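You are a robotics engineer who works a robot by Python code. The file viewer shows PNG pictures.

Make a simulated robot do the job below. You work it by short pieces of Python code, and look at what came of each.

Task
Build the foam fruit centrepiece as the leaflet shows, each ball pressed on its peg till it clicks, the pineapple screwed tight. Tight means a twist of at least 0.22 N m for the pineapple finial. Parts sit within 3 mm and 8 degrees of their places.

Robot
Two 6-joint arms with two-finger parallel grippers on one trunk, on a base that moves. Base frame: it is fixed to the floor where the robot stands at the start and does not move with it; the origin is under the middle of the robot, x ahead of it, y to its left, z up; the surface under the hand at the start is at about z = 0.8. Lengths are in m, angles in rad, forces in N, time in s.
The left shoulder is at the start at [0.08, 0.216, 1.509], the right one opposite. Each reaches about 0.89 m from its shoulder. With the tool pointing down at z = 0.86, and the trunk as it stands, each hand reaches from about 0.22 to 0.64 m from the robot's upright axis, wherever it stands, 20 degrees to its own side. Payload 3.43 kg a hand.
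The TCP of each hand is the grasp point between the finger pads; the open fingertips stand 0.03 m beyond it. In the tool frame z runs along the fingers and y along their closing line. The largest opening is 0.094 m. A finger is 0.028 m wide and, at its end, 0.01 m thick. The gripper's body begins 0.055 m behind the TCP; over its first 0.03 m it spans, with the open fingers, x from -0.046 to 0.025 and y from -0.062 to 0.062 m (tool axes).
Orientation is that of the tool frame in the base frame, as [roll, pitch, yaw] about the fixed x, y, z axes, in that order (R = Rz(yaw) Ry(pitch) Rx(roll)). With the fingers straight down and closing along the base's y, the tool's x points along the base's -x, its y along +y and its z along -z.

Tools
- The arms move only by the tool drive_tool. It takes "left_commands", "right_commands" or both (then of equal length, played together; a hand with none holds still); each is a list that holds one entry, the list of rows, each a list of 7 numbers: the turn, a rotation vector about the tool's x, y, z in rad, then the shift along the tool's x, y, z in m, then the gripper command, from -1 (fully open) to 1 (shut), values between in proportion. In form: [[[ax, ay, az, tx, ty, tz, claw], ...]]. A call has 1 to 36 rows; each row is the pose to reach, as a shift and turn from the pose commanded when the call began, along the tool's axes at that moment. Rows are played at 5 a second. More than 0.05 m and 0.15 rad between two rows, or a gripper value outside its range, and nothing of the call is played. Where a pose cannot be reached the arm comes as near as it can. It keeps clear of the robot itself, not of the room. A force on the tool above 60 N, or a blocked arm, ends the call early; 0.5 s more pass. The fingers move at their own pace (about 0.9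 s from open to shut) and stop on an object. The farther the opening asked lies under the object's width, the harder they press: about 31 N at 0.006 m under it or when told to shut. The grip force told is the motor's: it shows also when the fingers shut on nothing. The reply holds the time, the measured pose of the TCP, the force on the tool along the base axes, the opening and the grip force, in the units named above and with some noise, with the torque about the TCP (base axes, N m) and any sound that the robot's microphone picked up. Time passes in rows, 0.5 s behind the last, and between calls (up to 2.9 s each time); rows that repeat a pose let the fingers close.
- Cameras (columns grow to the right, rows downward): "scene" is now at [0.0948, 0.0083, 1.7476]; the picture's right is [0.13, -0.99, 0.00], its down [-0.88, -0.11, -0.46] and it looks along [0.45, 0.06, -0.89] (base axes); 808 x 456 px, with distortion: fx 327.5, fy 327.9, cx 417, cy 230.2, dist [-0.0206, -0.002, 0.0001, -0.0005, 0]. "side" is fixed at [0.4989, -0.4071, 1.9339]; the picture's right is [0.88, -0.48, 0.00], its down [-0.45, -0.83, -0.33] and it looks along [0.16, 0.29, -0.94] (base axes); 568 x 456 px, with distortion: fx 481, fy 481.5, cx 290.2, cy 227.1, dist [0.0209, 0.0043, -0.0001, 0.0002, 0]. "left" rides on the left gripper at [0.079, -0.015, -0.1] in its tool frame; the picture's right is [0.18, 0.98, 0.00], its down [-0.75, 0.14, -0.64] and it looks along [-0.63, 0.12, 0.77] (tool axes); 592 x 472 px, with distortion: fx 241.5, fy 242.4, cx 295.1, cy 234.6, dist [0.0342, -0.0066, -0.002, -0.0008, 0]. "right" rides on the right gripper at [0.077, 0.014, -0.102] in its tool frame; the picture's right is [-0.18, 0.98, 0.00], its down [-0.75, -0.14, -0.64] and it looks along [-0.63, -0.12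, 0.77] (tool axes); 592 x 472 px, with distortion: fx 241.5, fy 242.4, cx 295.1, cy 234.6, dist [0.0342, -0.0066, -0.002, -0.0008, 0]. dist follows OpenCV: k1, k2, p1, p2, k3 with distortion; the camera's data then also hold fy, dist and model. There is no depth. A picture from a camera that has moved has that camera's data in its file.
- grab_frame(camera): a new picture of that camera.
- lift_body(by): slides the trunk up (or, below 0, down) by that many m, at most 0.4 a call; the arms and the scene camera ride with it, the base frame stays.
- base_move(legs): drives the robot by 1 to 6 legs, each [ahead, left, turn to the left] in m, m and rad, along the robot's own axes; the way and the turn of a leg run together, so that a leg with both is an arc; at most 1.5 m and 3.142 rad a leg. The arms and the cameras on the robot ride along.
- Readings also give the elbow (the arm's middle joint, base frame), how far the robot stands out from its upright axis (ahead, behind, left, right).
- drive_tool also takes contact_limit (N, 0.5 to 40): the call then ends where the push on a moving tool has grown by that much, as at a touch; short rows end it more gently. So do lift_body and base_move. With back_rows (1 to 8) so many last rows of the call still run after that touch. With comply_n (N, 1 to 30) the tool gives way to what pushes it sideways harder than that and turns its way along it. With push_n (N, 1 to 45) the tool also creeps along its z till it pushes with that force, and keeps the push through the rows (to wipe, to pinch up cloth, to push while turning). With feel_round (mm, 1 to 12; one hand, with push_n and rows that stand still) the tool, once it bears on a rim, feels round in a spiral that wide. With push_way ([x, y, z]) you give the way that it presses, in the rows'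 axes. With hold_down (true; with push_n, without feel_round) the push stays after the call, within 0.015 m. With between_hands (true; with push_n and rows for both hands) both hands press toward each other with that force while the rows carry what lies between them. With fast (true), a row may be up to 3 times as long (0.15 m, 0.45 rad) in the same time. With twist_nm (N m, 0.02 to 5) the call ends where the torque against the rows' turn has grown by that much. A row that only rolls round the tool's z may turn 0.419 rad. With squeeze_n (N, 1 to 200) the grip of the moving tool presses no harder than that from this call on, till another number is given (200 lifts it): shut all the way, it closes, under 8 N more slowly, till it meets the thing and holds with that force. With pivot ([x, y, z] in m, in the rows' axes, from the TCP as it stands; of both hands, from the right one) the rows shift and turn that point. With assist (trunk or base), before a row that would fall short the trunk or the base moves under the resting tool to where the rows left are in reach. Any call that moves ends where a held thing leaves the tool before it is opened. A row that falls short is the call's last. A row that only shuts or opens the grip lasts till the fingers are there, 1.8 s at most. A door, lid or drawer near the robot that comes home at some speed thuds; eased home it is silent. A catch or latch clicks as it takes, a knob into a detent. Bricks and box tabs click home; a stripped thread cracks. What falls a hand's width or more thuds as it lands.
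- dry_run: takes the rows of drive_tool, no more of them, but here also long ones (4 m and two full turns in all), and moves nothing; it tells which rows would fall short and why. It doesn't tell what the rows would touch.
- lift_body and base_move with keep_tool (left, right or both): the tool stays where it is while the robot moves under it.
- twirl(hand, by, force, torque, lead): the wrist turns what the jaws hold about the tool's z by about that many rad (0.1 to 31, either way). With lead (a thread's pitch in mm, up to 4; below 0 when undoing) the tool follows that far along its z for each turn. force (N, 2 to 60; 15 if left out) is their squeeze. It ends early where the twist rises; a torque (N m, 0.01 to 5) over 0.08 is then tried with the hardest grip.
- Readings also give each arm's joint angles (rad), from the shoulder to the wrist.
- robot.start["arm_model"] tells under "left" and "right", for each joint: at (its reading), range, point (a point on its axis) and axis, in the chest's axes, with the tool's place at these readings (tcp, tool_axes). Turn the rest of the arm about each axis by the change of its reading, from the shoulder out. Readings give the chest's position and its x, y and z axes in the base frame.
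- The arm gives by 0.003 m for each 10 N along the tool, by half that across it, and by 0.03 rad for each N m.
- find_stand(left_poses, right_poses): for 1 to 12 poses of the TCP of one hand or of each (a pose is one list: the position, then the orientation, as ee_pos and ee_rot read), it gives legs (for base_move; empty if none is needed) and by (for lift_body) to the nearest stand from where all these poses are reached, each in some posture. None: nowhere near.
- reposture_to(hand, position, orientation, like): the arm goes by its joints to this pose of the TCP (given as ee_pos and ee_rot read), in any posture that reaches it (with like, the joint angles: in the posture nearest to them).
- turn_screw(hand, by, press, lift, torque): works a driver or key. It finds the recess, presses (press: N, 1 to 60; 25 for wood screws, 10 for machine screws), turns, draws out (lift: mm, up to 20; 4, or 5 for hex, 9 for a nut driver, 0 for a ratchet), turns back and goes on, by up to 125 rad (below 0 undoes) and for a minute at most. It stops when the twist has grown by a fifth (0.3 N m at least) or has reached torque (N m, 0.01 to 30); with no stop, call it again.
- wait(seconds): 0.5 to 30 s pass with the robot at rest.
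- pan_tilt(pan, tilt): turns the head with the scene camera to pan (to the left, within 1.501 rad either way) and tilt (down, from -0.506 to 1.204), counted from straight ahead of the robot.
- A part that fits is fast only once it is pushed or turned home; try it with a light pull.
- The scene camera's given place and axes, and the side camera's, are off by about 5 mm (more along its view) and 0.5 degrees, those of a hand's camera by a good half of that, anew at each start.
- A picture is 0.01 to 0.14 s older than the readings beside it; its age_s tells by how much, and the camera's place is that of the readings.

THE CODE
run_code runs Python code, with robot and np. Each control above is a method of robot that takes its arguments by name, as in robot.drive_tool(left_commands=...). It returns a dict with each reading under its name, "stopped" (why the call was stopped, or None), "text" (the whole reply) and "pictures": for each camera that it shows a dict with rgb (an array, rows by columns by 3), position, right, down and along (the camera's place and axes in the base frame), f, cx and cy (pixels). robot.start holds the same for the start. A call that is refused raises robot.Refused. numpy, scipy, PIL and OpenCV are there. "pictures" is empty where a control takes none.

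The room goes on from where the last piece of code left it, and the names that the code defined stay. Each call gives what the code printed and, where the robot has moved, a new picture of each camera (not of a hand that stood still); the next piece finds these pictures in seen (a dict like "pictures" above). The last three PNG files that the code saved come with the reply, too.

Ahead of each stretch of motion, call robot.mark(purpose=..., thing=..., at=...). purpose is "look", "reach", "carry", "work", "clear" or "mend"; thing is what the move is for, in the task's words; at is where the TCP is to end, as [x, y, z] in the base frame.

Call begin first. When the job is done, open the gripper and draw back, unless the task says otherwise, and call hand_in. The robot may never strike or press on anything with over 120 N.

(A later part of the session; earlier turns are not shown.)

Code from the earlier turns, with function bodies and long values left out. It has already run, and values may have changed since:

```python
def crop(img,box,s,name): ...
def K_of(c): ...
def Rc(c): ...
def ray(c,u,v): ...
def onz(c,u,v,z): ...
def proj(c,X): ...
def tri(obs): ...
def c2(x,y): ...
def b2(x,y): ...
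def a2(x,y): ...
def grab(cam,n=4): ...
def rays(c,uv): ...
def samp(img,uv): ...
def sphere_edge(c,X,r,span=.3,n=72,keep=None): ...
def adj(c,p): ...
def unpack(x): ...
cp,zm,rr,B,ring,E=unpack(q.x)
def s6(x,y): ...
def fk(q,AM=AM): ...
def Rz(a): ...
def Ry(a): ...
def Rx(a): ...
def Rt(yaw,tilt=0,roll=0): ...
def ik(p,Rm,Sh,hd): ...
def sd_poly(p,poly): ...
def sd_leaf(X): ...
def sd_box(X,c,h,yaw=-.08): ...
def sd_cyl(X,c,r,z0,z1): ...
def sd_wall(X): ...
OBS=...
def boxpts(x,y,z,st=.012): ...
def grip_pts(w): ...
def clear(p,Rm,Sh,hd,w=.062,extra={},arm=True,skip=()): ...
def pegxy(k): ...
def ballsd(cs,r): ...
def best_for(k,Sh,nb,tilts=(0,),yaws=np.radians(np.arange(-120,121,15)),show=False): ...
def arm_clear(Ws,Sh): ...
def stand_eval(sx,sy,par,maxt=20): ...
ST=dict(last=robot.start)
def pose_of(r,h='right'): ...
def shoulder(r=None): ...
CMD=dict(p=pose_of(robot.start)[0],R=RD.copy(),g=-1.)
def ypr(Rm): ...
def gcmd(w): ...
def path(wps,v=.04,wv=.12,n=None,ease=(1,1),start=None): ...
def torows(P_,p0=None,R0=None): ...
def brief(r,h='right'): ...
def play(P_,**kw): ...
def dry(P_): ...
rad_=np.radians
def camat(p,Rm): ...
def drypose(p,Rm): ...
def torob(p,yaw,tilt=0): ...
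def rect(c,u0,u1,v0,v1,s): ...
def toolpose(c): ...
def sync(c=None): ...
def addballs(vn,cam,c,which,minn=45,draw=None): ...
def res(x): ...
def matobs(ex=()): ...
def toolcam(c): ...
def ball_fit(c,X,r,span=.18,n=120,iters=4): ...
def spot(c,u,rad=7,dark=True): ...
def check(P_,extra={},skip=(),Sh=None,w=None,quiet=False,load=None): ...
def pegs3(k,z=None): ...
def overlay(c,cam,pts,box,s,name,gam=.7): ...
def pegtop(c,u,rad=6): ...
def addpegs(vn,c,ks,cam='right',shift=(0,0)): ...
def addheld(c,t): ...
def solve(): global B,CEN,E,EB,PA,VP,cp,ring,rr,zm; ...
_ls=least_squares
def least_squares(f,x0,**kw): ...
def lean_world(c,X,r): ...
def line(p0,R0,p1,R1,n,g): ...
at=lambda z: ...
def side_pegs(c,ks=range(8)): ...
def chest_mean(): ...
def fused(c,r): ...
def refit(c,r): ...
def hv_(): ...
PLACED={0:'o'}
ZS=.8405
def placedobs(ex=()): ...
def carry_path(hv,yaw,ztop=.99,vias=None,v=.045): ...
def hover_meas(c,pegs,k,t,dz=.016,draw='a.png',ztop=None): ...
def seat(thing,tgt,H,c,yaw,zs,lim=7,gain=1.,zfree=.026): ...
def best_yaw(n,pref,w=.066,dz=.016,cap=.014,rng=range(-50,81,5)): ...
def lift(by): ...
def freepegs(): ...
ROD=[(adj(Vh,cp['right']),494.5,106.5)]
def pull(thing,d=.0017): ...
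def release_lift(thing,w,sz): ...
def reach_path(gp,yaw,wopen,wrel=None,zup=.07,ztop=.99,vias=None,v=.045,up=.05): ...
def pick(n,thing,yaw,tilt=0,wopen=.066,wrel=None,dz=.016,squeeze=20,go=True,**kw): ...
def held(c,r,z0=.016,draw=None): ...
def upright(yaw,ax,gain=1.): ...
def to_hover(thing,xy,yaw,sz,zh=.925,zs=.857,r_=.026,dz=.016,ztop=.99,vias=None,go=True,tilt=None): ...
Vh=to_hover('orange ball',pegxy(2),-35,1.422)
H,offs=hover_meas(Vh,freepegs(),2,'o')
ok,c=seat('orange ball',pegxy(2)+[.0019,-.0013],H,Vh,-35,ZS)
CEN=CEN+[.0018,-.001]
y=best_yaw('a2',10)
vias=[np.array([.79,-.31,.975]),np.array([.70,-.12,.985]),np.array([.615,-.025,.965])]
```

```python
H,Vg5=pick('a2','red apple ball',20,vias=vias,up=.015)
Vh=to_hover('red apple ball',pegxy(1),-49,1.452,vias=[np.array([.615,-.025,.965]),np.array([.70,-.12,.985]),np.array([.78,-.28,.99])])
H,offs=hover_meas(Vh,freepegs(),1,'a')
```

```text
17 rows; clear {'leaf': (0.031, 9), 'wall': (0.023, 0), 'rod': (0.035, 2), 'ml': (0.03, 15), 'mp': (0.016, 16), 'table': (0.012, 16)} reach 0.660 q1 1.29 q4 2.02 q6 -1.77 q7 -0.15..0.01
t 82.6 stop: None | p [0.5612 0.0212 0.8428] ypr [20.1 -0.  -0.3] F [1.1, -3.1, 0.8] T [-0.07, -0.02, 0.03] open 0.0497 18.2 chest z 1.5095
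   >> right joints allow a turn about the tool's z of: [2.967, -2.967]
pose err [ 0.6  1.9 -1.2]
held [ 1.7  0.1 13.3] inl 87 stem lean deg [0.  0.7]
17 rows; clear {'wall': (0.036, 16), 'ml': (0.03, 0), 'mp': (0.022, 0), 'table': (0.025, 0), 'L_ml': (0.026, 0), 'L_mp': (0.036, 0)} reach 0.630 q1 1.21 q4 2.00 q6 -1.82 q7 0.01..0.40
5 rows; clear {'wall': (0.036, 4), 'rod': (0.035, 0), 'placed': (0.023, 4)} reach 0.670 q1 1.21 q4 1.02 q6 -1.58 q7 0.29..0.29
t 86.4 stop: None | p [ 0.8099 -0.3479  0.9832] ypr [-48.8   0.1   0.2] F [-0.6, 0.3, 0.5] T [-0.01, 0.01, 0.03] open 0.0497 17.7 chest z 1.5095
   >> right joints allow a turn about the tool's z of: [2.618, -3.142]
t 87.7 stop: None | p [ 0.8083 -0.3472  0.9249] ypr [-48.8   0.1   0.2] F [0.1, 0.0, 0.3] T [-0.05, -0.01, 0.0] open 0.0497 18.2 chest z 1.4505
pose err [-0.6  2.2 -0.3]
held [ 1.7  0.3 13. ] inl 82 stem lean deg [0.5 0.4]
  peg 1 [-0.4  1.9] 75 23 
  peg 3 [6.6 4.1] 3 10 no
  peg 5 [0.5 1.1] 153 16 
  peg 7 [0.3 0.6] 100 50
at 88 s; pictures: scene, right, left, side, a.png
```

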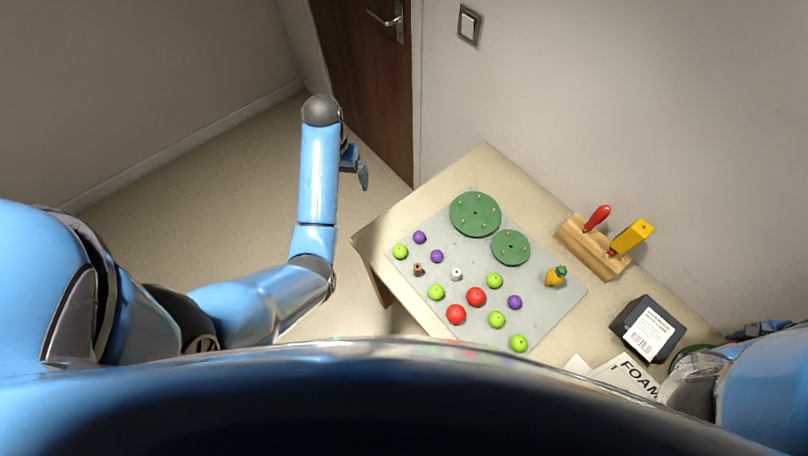

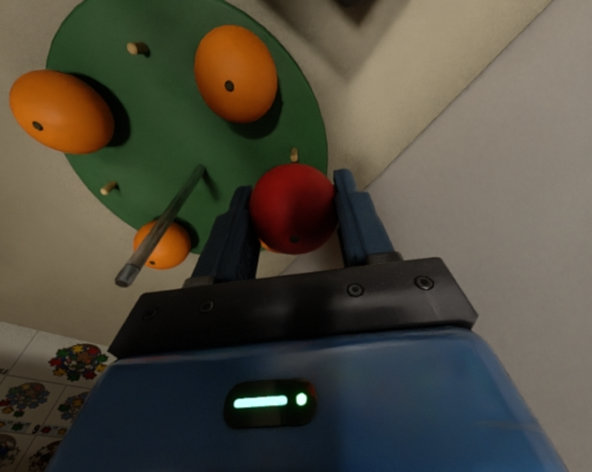

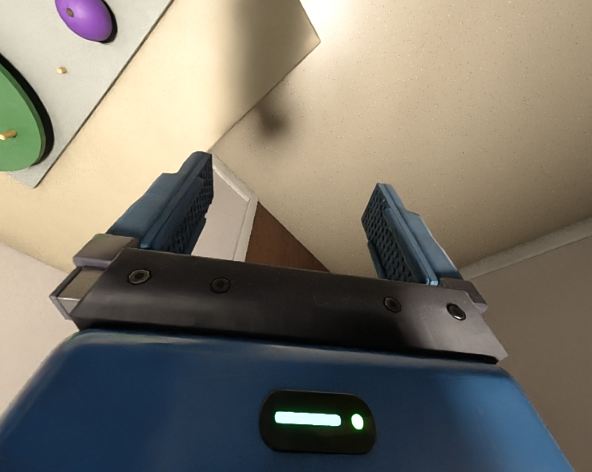

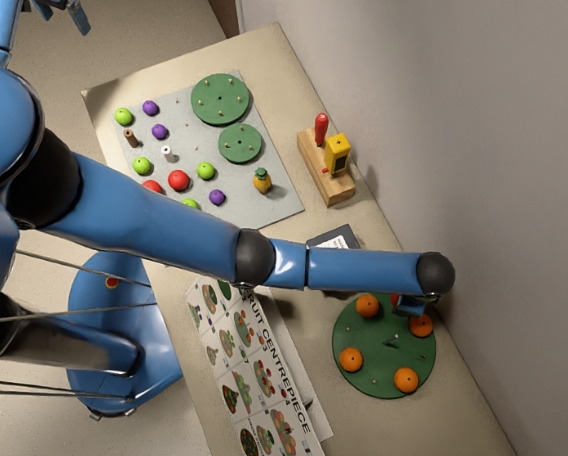

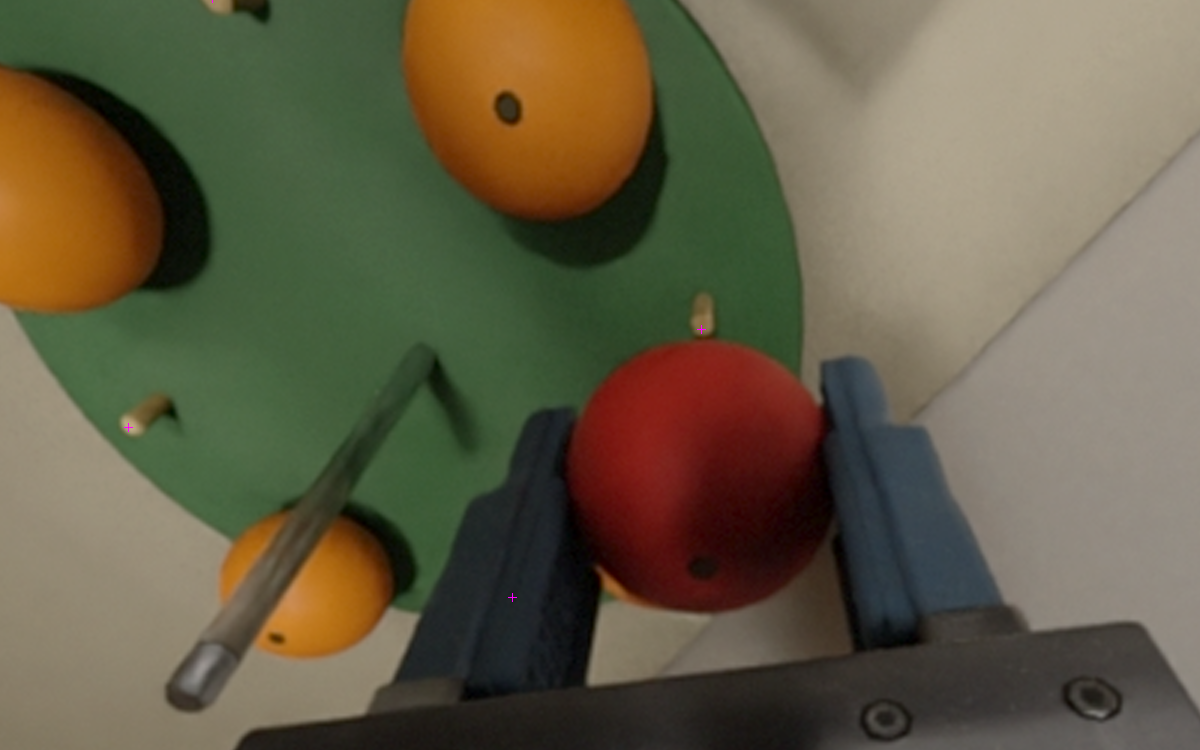

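```python
def seat(thing,tgt,H,c,yaw,zs,lim=7,gain=1.,zfree=.026):
    Rp=upright(rad_(yaw),H[2],gain); hb=H[0]; e=toolpose(c)[0]-CMD['p']; CMD['p']=CMD['p']+.6*e; err=.4*e; err[2]=0
    at=lambda z:np.r_[tgt,z]-Rp@hb-err
    robot.mark(purpose='carry',thing=thing,at=at(zs).tolist())
    r=play(path([(at(zs+zfree),ypr(Rp),None)],v=.025))
    robot.mark(purpose='work',thing=thing,at=at(zs).tolist())
    r=play(line(CMD['p'],Rp,at(zs-.005),Rp,8,1.),contact_limit=lim)
    c2_=hv_(); pp,RR=toolpose(c2_); print('ball at',pp+RR@hb,'want',np.r_[tgt,zs])
    CMD['R']=Rp; CMD['p']=np.r_[at(zs)[:2],pp[2] if r['stopped'] else at(zs-.005)[2]]
    ST['at']=at; ST['Rp']=Rp; ST['hb']=hb
    return 'snap' in r['text'],c2_
ok,c=seat('red apple ball',pegxy(1)+[.0003,.0011],H,Vh,-49,ZS)
if ok: print('pull',pull('red apple ball'))
```

```text
t 89.2 stop: None | p [ 0.8092 -0.3506  0.8796] ypr [-48.7  -0.1   0.7] F [0.5, 0.6, -0.5] T [-0.01, -0.01, 0.02] open 0.0497 17.9 chest z 1.4505
   >> right joints allow a turn about the tool's z of: [2.618, -3.142]
t 90.8 stop: stopped in row 6 (right hand): the force on the tool changed by as much as was asked; the commanded pose now lies on the row's line, as far along as the tool got | p [ 0.8113 -0.3504  0.8676] ypr [-48.8  -0.7   0.4] F [-1.7, -2.2, -0.9] T [-0.03, 0.06, 0.04] open 0.0497 17.5 chest z 1.4505
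   >> right joints allow a turn about the tool's z of: [2.618, -3.142] | stopped in row 6 (right hand): the force on the tool changed by as much as was asked; the commanded pose now lies on the row's line, as far along as the tool got
ball at [ 0.8098 -0.3481  0.8541] want [ 0.8088 -0.3488  0.8405]
at 91 s; pictures: scene, right, side
```

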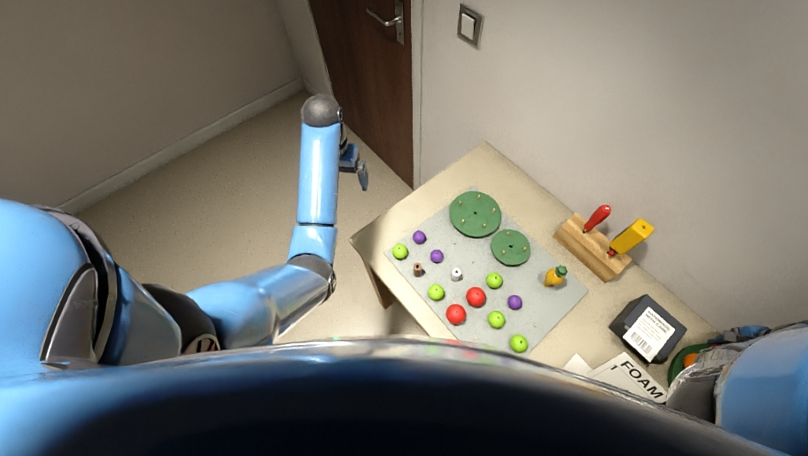

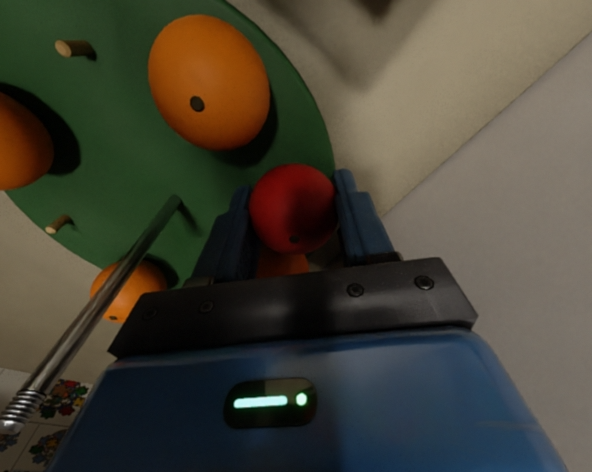

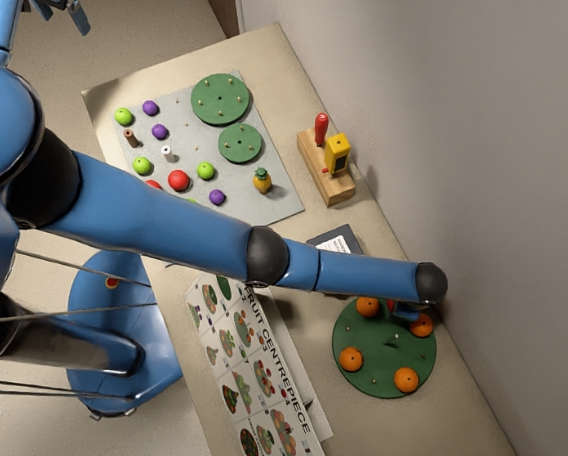

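```python
def ringfit(c,pegs={},balls={},zfix=True):
    """rigid xy shift, turn and z of the visible pegs and seated balls in this view"""
    ca=adj(c,cp['right']); Xs=[];Us=[];Al=[]
    for j,X in pegs.items():
        u=proj(ca,X)[0]
        if not(14<u[0]<578 and 14<u[1]<270): continue
        w,con,ar=pegtop(c,u,7); col=samp(c['rgb'],w[None])[0]
        if con>35 and ar<120 and .6<col[1]/col[0]<1.0 and .3<col[2]/col[0]<.78 and np.linalg.norm(w-u)<7: Xs.append(X);Us.append(w);Al.append((None,None)); print('  peg',j,((onz(ca,*w,X[2])-X)[:2]*1000).round(1))
    for j,(X,r_) in balls.items():
        u=proj(ca,X)[0]
        if not(0<u[0]<592 and 0<u[1]<250) or (X-ca['position'])@ca['along']<.03: continue
        try: d,al,pts,inl=ball_fit(ca,X,r_,span=.15)
        except Exception: continue
        Xc=ca['position']+d*r_/np.sin(al); w=proj(ca,ca['position']+d)[0]
        ok=inl.sum()>=62 and np.linalg.norm(Xc-X)<.007
        print('  ball',j,((Xc-X)*1000).round(1),'at z',((onz(ca,*w,X[2])-X)[:2]*1000).round(1),inl.sum(),'' if ok else 'no')
        if ok: Xs.append(X);Us.append(w);Al.append((al,r_))
    Xs=np.array(Xs);Us=np.array(Us)
    def T(x,X): return (np.atleast_2d(X)-np.r_[CEN,0])@Rz(x[3]).T+np.r_[CEN,0]+x[:3]
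    def f(x):
        Y=T(x,Xs); r_=list(((proj(ca,Y)-Us)/.5).ravel())
        for y,(al,rb) in zip(Y,Al):
            if al: r_.append((np.arcsin(rb/np.linalg.norm(y-ca['position']))-al)*241/.4)
        return np.r_[r_,x[2]/.001,x[3]/.01,x[:2]/.005]
    s=_ls(f,np.zeros(4),x_scale=.001,loss='soft_l1'); print('  fit',(s.x[:3]*1000).round(1),'deg %.2f'%np.degrees(s.x[3]),'rms %.2f'%np.sqrt(np.mean(s.fun**2)))
    return lambda X:T(s.x,X)[0]
def baseballs(): return {j:(np.r_[pegxy(j),ZS],rr['o']) for j in PLACED}
for v in (Vh,c):
    T=ringfit(v,{j:X for j,X in freepegs().items() if j!=1},baseballs()); Hh=held(v,rr['a'],.014); p_,R_=toolpose(v)
    print('peg',T(pegs3(1)),'ball',p_+R_@Hh[0],'mouth',p_+R_@(Hh[0]-.025*Hh[2]))
Hh=held(c,rr['a'],.014,'a.png')
```

```text
peg 5 [0.5 1.1]
  peg 7 [0.3 0.6]
  ball 0 [-0.1  0.7 -0.2] at z [-0.1  0.8] 120 
  ball 6 [ 0.4  0.3 -0.6] at z [0.8 0.6] 120 
  ball 4 [ 0.4 -0.6 -1.3] at z [0.6 0.9] 107 
  ball 2 [-2.2  9.9  9. ] at z [0.8 3.6] 27 no
  fit [ 0.3  0.6 -0.5] deg 0.19 rms 0.33
held [ 1.7  0.3 13. ] inl 82 stem lean deg [0.5 0.4]
peg [ 0.8086 -0.3491  0.8315] ball [ 0.807  -0.3462  0.9117] mouth [ 0.807  -0.3465  0.8867]
  peg 5 [1.  1.5]
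  peg 7 [0.7 0.8]
  ball 0 [1.1 1.3 0.6] at z [1.  1.1] 108 
  fit [1.  1.1 0.1] deg 0.03 rms 0.52
held [ 1.6  0.3 12.9] inl 91 stem lean deg [-0.1  0. ]
peg [ 0.8094 -0.3488  0.8322] ball [ 0.81   -0.3482  0.8541] mouth [ 0.8099 -0.3482  0.8291]
held [ 1.6  0.3 12.9] inl 91 stem lean deg [-0.1  0. ]
at 91 s; pictures: a.png
```

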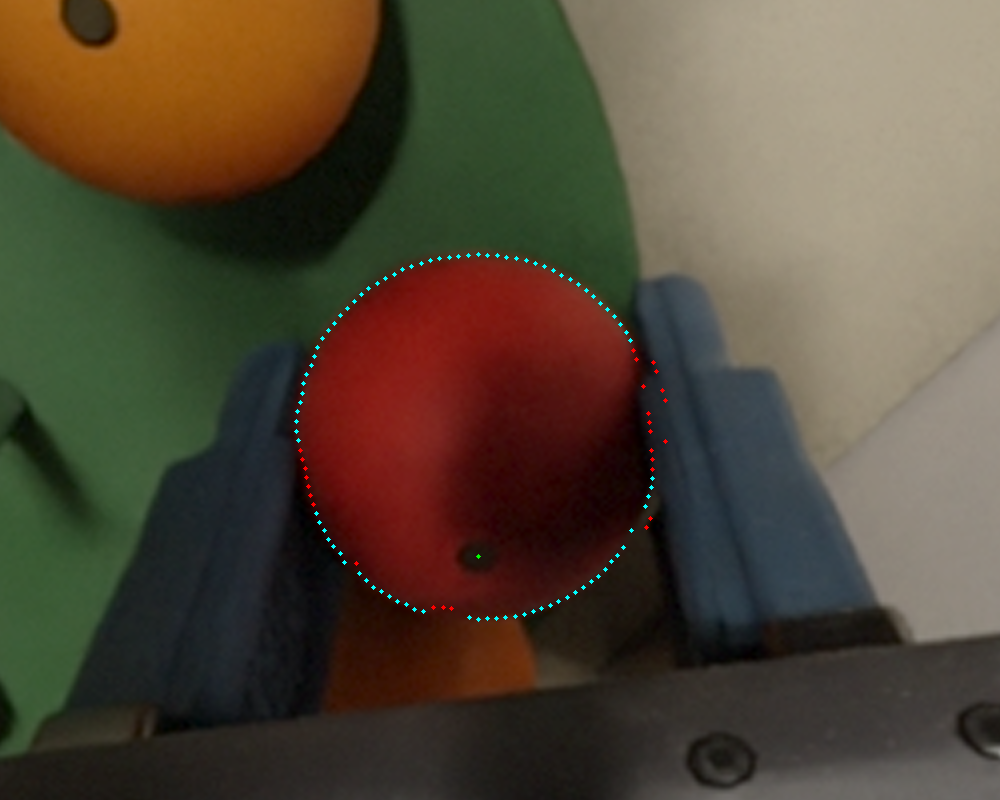

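```python
def press_on(thing,dxy,zs,lim=9):
    hb=ST['hb']; Rp=ST['Rp']; p1=CMD['p']+np.r_[dxy,0]; pe=np.r_[p1[:2],ST['at'](zs-.005)[2]]
    robot.mark(purpose='work',thing=thing,at=np.r_[p1[:2],pe[2]+.005].tolist())
    r=play([(p1,Rp,1.)]+line(p1,Rp,pe,Rp,5,1.),contact_limit=lim)
    c2_=hv_(); pp,RR=toolpose(c2_); print('ball at',pp+RR@hb)
    CMD['R']=Rp; CMD['p']=np.r_[p1[:2],pp[2] if r['stopped'] else pe[2]]
    return 'snap' in r['text'],c2_
ok,c=press_on('red apple ball',[-.0006,-.0007],ZS)
if ok: print('pull',pull('red apple ball'))
```

```text
t 92.8 stop: stopped in row 6 (right hand): the force on the tool changed by as much as was asked; the commanded pose now lies on the row's line, as far along as the tool got | p [ 0.8104 -0.352   0.8528] ypr [-48.6  -0.4   0.7] F [2.0, 2.1, 1.6] T [0.07, 0.05, 0.02] open 0.0497 18.1 chest z 1.4501
   >> right joints allow a turn about the tool's z of: [2.618, -3.142] | heard: snap | stopped in row 6 (right hand): the force on the tool changed by as much as was asked; the commanded pose now lies on the row's line, as far along as the tool got
ball at [ 0.8096 -0.3497  0.84  ]
t 93.7 stop: None | p [ 0.8104 -0.3525  0.8528] ypr [-48.7  -0.5   0.7] F [1.2, 2.2, -0.8] T [0.03, -0.04, -0.04] open 0.0497 17.5 chest z 1.4502
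   >> right joints allow a turn about the tool's z of: [2.618, -3.142]
pull -0.8
at 94 s; pictures: scene, right, side
```

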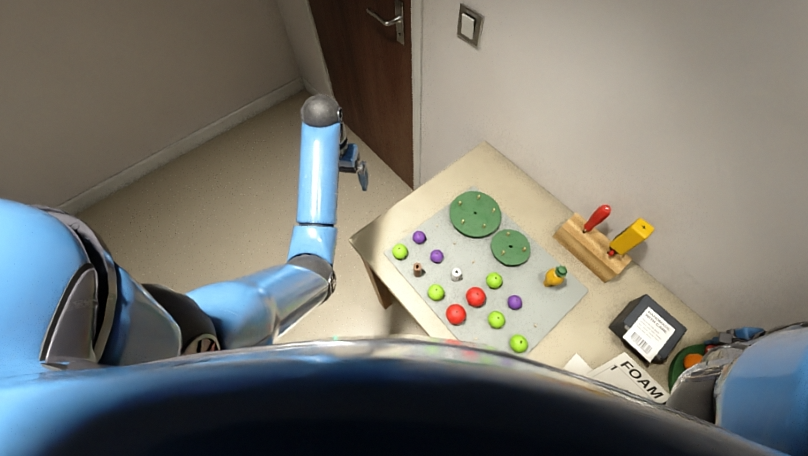

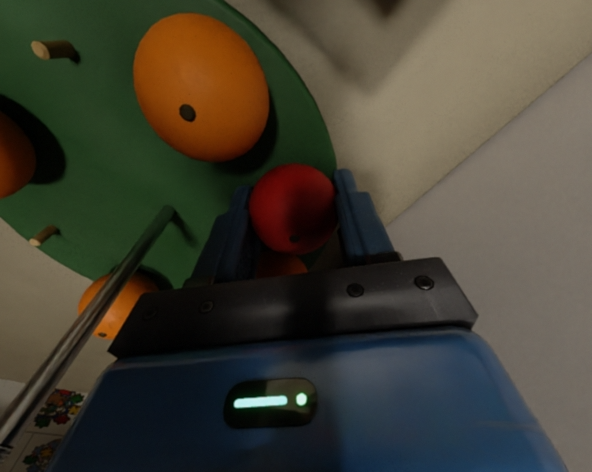

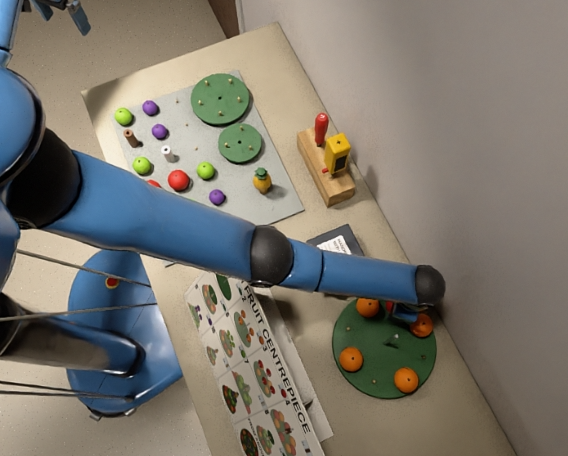

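```python
def pull(thing,d=.0024):
    up=CMD['p']+[0,0,d+np.clip(ST['last']['right_force'][2],-1,3)*.0003]; robot.mark(purpose='work',thing=thing,at=up.tolist())
    r=play([(up,CMD['R'],1.)]*3); return r['right_force'][2]
PLACED[1]='a'; ST['lastpeg']=1
release_lift('red apple ball',.064,1.508)
y=best_yaw('a1',25)
vias=[np.array([.775,-.27,.975]),np.array([.70,-.11,.985]),np.array([.59,.02,.975]),np.array([.48,.045,.95])]
pick('a1','red apple ball',y,vias=vias,up=.03,zup=.06,go=False)
a=(rad_(y),0); Pf=reach_path(B['a1']+[0,0,.016],a,.066,vias=vias,up=.03,zup=.06); dry(Pf)
```

```text
t 94.6 stop: None | p [ 0.8084 -0.3522  0.8543] ypr [-48.7  -0.5   0.7] F [0.0, 0.1, 0.1] T [0.02, 0.01, 0.03] open 0.0637 0.1 chest z 1.4503
   >> right joints allow a turn about the tool's z of: [2.618, -3.142]
t 95.9 stop: None | p [ 0.8096 -0.3514  0.9111] ypr [-48.7  -0.5   0.7] F [-0.2, 0.1, 0.5] T [0.03, -0.02, 0.01] open 0.0637 0.1 chest z 1.5084
yaw a1 (0.014, 25)
20 rows; clear {'wall': (0.035, 0), 'rod': (0.034, 0), 'ml': (0.027, 18), 'pine': (0.037, 10), 'table': (0.012, 19)} reach 0.662 q1 1.22 q4 2.15 q6 -1.83 q7 0.16..0.52
dry: every row is in reach
at 96 s; pictures: scene, right, left, side
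```

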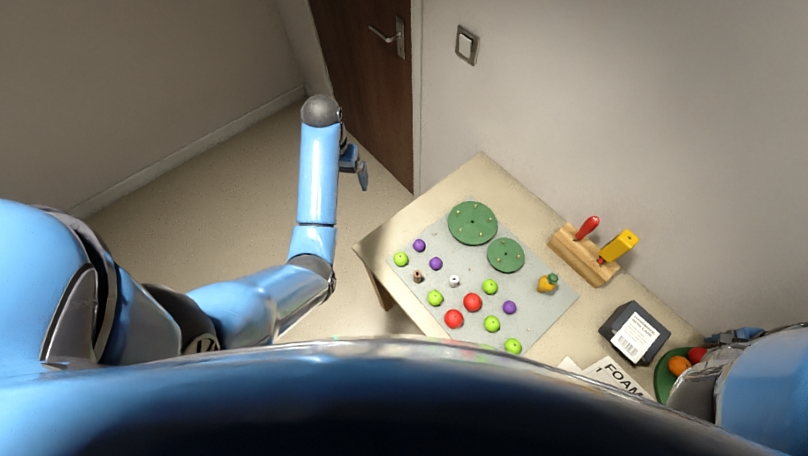

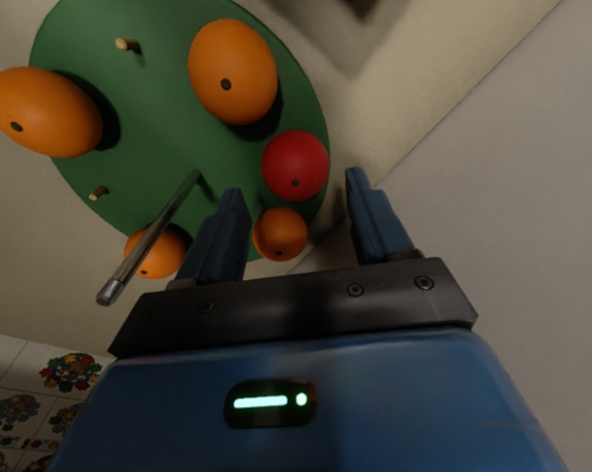

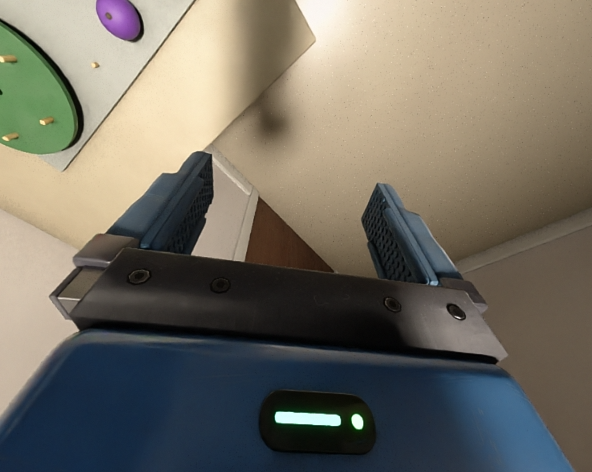

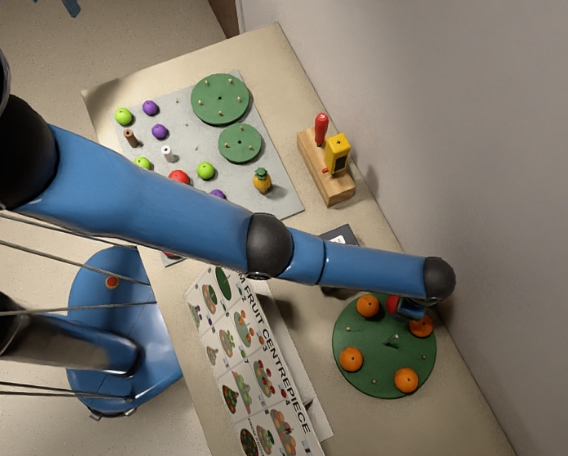

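```python
H,Vg6=pick('a1','red apple ball',30,vias=vias,up=.03,zup=.06)
v3=[np.array([.48,.045,.95]),np.array([.60,.015,.98]),np.array([.705,-.12,1.01]),np.array([.765,-.33,1.06])]
for sz in (1.343,1.35): to_hover('red apple ball',pegxy(3),40,sz,vias=v3,go=False)
```

```text
20 rows; clear {'wall': (0.035, 0), 'rod': (0.034, 0), 'ml': (0.024, 19), 'pine': (0.037, 10), 'table': (0.012, 19)} reach 0.662 q1 1.22 q4 2.15 q6 -1.83 q7 0.12..0.43
t 101.5 stop: None | p [0.4159 0.0314 0.8442] ypr [30.2 -0.1  0.2] F [1.1, -0.3, 0.0] T [0.0, -0.01, -0.01] open 0.0501 17.4 chest z 1.5084
   >> right joints allow a turn about the tool's z of: [2.443, -3.316]
pose err [-1.5 -0.4 -1. ]
held [-0.8  0.  14.1] inl 91 stem lean deg [0.1 0. ]
21 rows; clear {'leaf': (0.042, 8), 'wall': (0.034, 20), 'ml': (0.024, 0), 'table': (0.026, 0), 'L_ml': (0.027, 0)} reach 0.647 q1 1.39 q4 2.15 q6 -1.94 q7 -1.44..0.42
5 rows; clear {'arm_leaf': (0.026, 0), 'wall': (0.034, 0), 'rod': (0.035, 0), 'placed': (0.022, 3)} reach 0.674 q1 1.39 q4 0.88 q6 -1.70 q7 -1.44..-1.44
21 rows; clear {'leaf': (0.041, 8), 'wall': (0.034, 20), 'ml': (0.024, 0), 'table': (0.026, 0), 'L_ml': (0.027, 0)} reach 0.649 q1 1.39 q4 2.15 q6 -1.94 q7 -1.44..0.42
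5 rows; clear {'arm_leaf': (0.032, 0), 'wall': (0.034, 0), 'rod': (0.035, 0), 'placed': (0.022, 3)} reach 0.677 q1 1.39 q4 0.86 q6 -1.68 q7 -1.44..-1.44
at 101 s; pictures: scene, right, side
```

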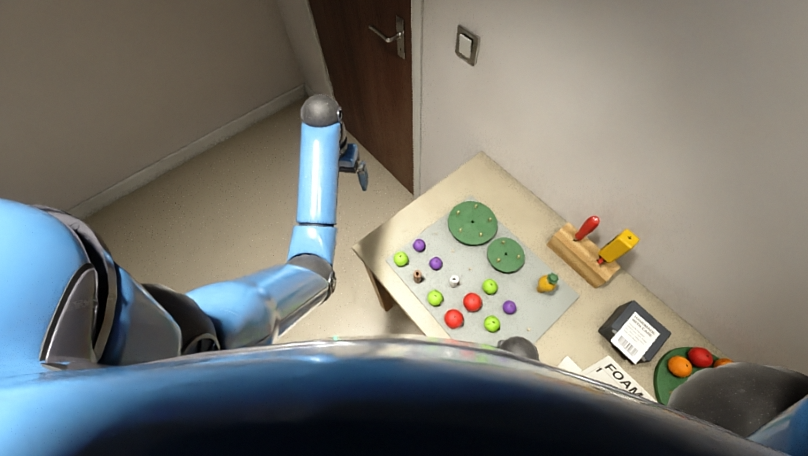

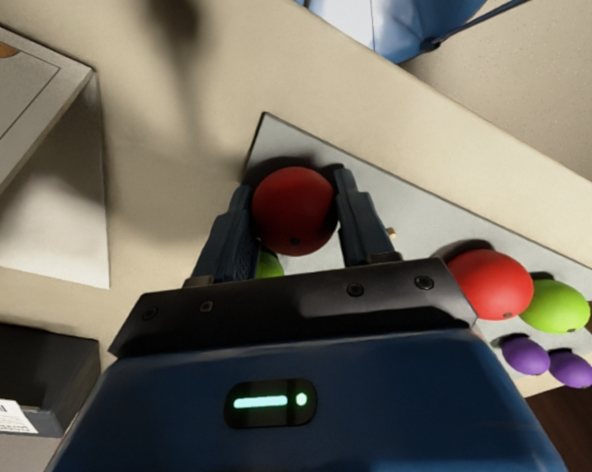

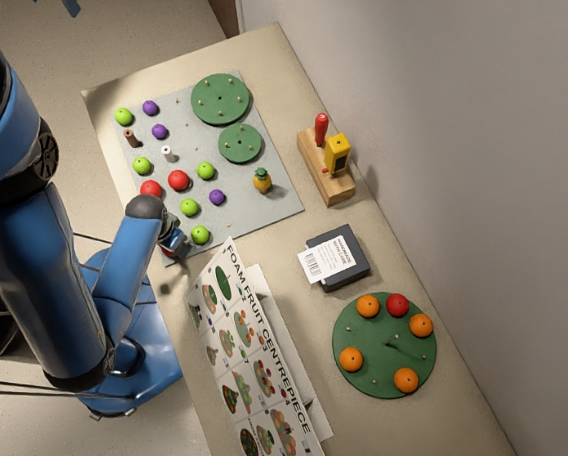

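```python
Vh=to_hover('red apple ball',pegxy(3),40,1.345,vias=v3)
H,offs=hover_meas(Vh,freepegs(),3,'a',dz=.014)
T=ringfit(Vh,{j:X for j,X in freepegs().items() if j!=3},baseballs()); print((T(pegs3(3))-pegs3(3))*1000)
```

```text
21 rows; clear {'leaf': (0.042, 8), 'wall': (0.034, 20), 'ml': (0.024, 0), 'table': (0.026, 0), 'L_ml': (0.027, 0)} reach 0.648 q1 1.39 q4 2.15 q6 -1.94 q7 -1.44..0.42
5 rows; clear {'arm_leaf': (0.028, 0), 'wall': (0.034, 0), 'rod': (0.035, 0), 'placed': (0.022, 3)} reach 0.675 q1 1.39 q4 0.87 q6 -1.70 q7 -1.44..-1.44
t 106.0 stop: None | p [ 0.8012 -0.4761  1.0888] ypr [40.   0.1 -0. ] F [-0.2, 0.0, -0.2] T [0.01, -0.01, 0.04] open 0.0501 17.9 chest z 1.5084
   >> right joints allow a turn about the tool's z of: [4.363, -1.571]
t 108.6 stop: None | p [ 0.8008 -0.476   0.9253] ypr [40.   0.1 -0.1] F [-0.8, -0.3, -0.4] T [0.01, -0.01, -0.02] open 0.0501 17.6 chest z 1.3459
pose err [ 0.9 -2.2  0.4]
held [-1.1  0.1 14.5] inl 92 stem lean deg [0.7 0. ]
  peg 3 [1.5 2.1] 72 19 
  peg 7 [1.5 2. ] 123 16 
  peg 7 [1.5 2. ]
  ball 0 [1.5 0.4 1.3] at z [1.6 1.7] 106 
  ball 4 [1.7 1.6 0.3] at z [1.7 1.7] 120 
  ball 2 [-14.7 -12.5  22.7] at z [-2.9 -0.3] 17 no
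  ball 1 [ 1.7  1.9 -0.6] at z [1.5 1.4] 87 
  fit [1.6 1.6 0.2] deg 0.00 rms 0.30
[1.612  1.6465 0.1536]
at 109 s; pictures: scene, right, left, side, a.png
```

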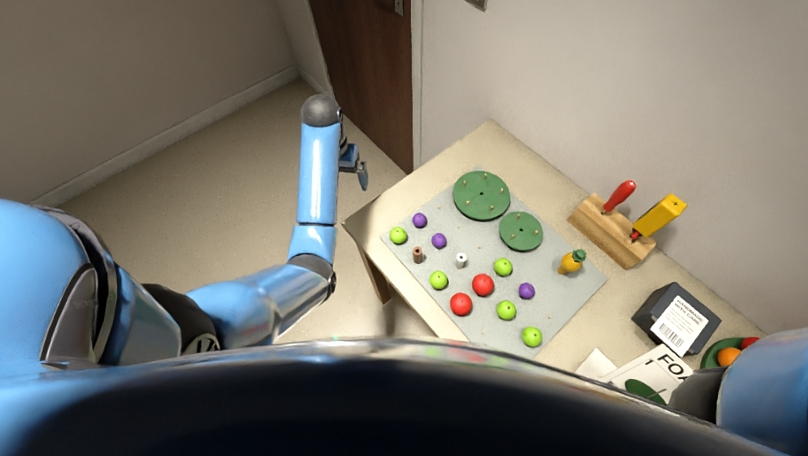

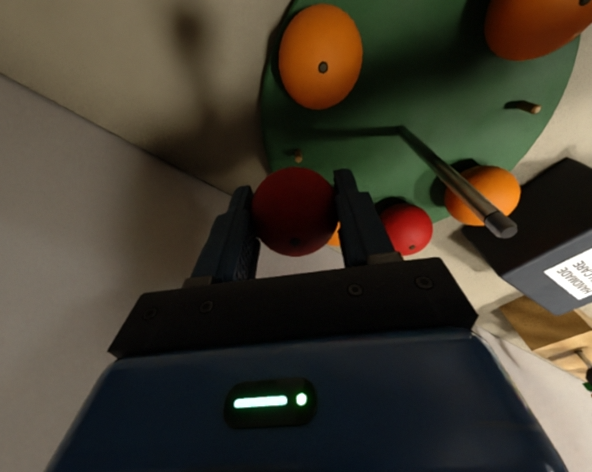

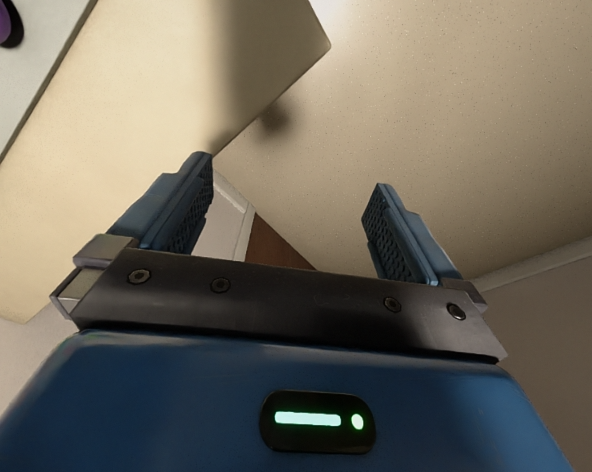

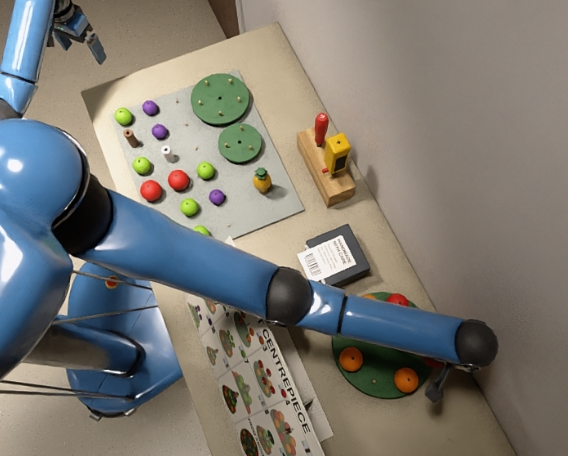

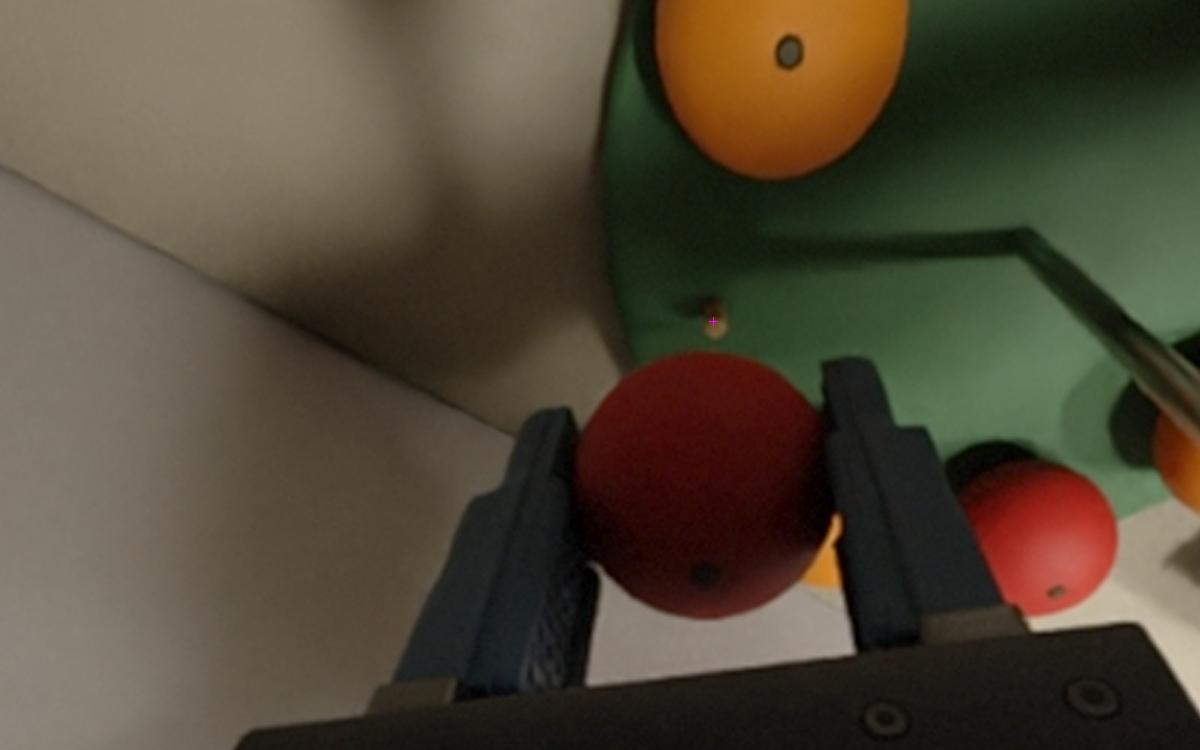

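```python
ok,c=seat('red apple ball',pegxy(3)+[.0016,.0017],H,Vh,40,ZS,lim=9)
if ok: print('pull',pull('red apple ball'))
```

```text
t 109.8 stop: None | p [ 0.8008 -0.4721  0.8823] ypr [40.  -0.3  0.1] F [0.6, 0.1, -1.1] T [0.05, -0.01, 0.02] open 0.0501 17.2 chest z 1.3459
   >> right joints allow a turn about the tool's z of: [4.363, -1.571]
t 112.4 stop: stopped in row 8 (right hand): the force on the tool changed by as much as was asked; the commanded pose now lies on the row's line, as far along as the tool got | p [ 0.7997 -0.4723  0.8545] ypr [40.  -0.4  0.3] F [-2.0, 1.1, 2.8] T [0.18, 0.08, -0.01] open 0.0501 17.9 chest z 1.3459
   >> right joints allow a turn about the tool's z of: [4.363, -1.571] | heard: snap | stopped in row 8 (right hand): the force on the tool changed by as much as was asked; the commanded pose now lies on the row's line, as far along as the tool got
ball at [ 0.8001 -0.4722  0.8397] want [ 0.8014 -0.4723  0.8405]
t 113.0 stop: None | p [ 0.8009 -0.4723  0.8561] ypr [40.  -0.5  0.2] F [0.4, -0.4, -3.0] T [0.08, 0.03, 0.03] open 0.0501 17.7 chest z 1.3456
   >> right joints allow a turn about the tool's z of: [4.363, -1.571]
pull -3.0
at 113 s; pictures: scene, right, side
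```

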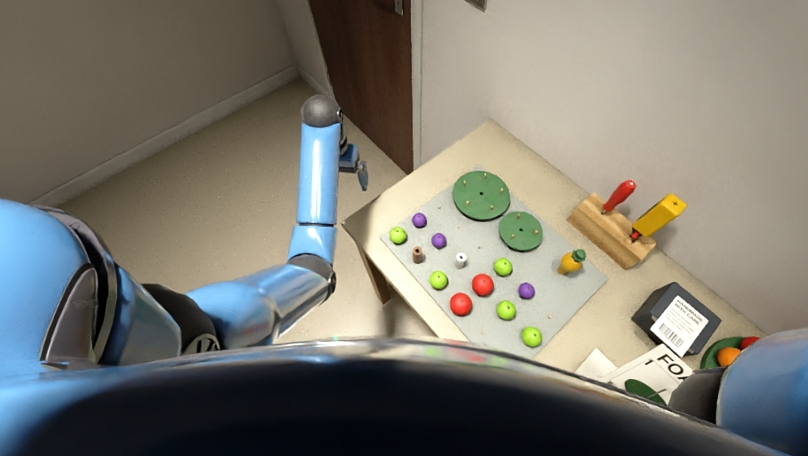

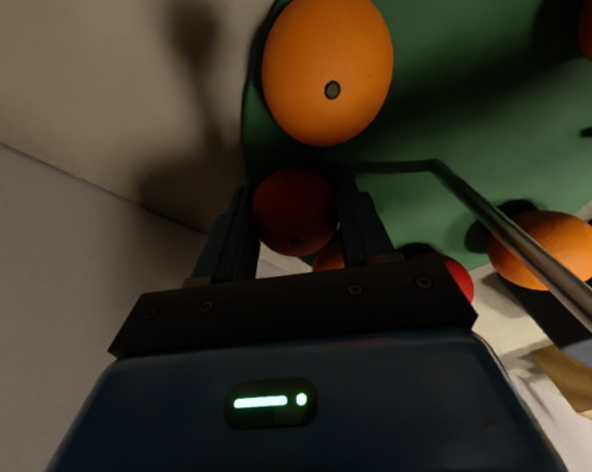

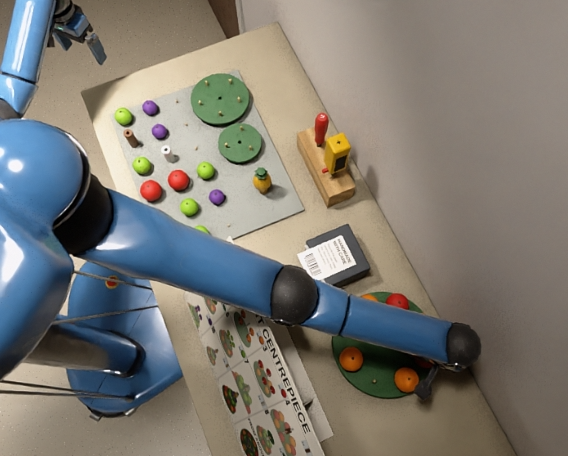

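```python
PLACED[3]='a'; ST['lastpeg']=3
release_lift('red apple ball',.064,1.508)
for tl in (4,5,6,8): check([(np.r_[pegxy(5)-.016*Rt(rad_(-49),rad_(tl))[:2,2],z],Rt(rad_(-49),rad_(tl)),1) for z in (.925,.89,.851)],placedobs(),w=.064)
y=best_yaw('a4',35)
vias=[np.array([.765,-.33,1.01]),np.array([.70,-.12,.995]),np.array([.59,.06,.975])]
H,Vg7=pick('a4','red apple ball',y,tilt=6,vias=vias,up=0)
to_hover('red apple ball',pegxy(5),-49,1.508,go=False,vias=[np.array([.59,.06,.975]),np.array([.685,-.12,.99]),np.array([.675,-.36,.975])])
```

```text
t 113.8 stop: None | p [ 0.8009 -0.4719  0.8576] ypr [40.  -0.5  0.1] F [0.1, 0.5, -0.8] T [-0.03, 0.03, 0.0] open 0.0642 0.0 chest z 1.3449
   >> right joints allow a turn about the tool's z of: [4.363, -1.571]
t 116.5 stop: None | p [ 0.8012 -0.4734  1.0194] ypr [40.  -0.5  0.2] F [-0.5, -0.5, -0.5] T [0.0, 0.01, -0.03] open 0.0642 0.0 chest z 1.5067
3 rows; clear {'rod': (0.035, 0), 'placed': (0.022, 2)} reach 0.676 q1 1.54 q4 1.03 q6 -1.41 q7 -0.04..-0.04
3 rows; clear {'rod': (0.035, 0), 'placed': (0.022, 2)} reach 0.673 q1 1.54 q4 1.05 q6 -1.40 q7 -0.04..-0.04
3 rows; clear {'rod': (0.035, 0), 'placed': (0.022, 2)} reach 0.671 q1 1.54 q4 1.07 q6 -1.39 q7 -0.04..-0.04
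3 rows; clear {'arm_leaf': (0.04, 2), 'rod': (0.035, 0), 'placed': (0.021, 2)} reach 0.666 q1 1.55 q4 1.11 q6 -1.36 q7 -0.05..-0.04
yaw a4 (0.014, 35)
21 rows; clear {'leaf': (0.03, 11), 'wall': (0.037, 0), 'rod': (0.037, 1), 'ma': (0.016, 20), 'ml': (0.019, 20), 'mp': (0.043, 20), 'wt': (0.027, 20), 'pine': (0.044, 13), 'table': (0.011, 20)} reach 0.662 q1 1.37 q4 2.07 q6 -1.84 q7 -1.42..0.44
t 122.2 stop: None | p [0.5004 0.1794 0.8446] ypr [35.   6.4  0.3] F [-1.7, 3.4, 0.1] T [0.13, 0.04, 0.02] open 0.0501 18.2 chest z 1.5063
   >> right joints allow a turn about the tool's z of: [2.443, -3.316]
pose err [-1.7 -1.  -0.5]
held [-1.8  0.  14.4] inl 90 stem lean deg [ 1.8 -0.4]
21 rows; clear {'leaf': (0.044, 10), 'rod': (0.025, 17), 'ma': (0.019, 0), 'ml': (0.02, 0), 'wt': (0.03, 0), 'pine': (0.039, 7), 'table': (0.024, 0), 'L_rod': (0.035, 17), 'L_ma': (0.022, 0), 'L_ml': (0.027, 0), 'L_wt': (0.04, 0), 'L_pine': (0.042, 6), 'L_placed': (0.043, 19)} reach 0.624 q1 1.55 q4 2.08 q6 -1.74 q7 -0.04..0.44
5 rows; clear {'rod': (0.035, 0), 'placed': (0.021, 3)} reach 0.671 q1 1.55 q4 1.06 q6 -1.38 q7 -0.05..-0.04
at 122 s; pictures: scene, right, left, side
```

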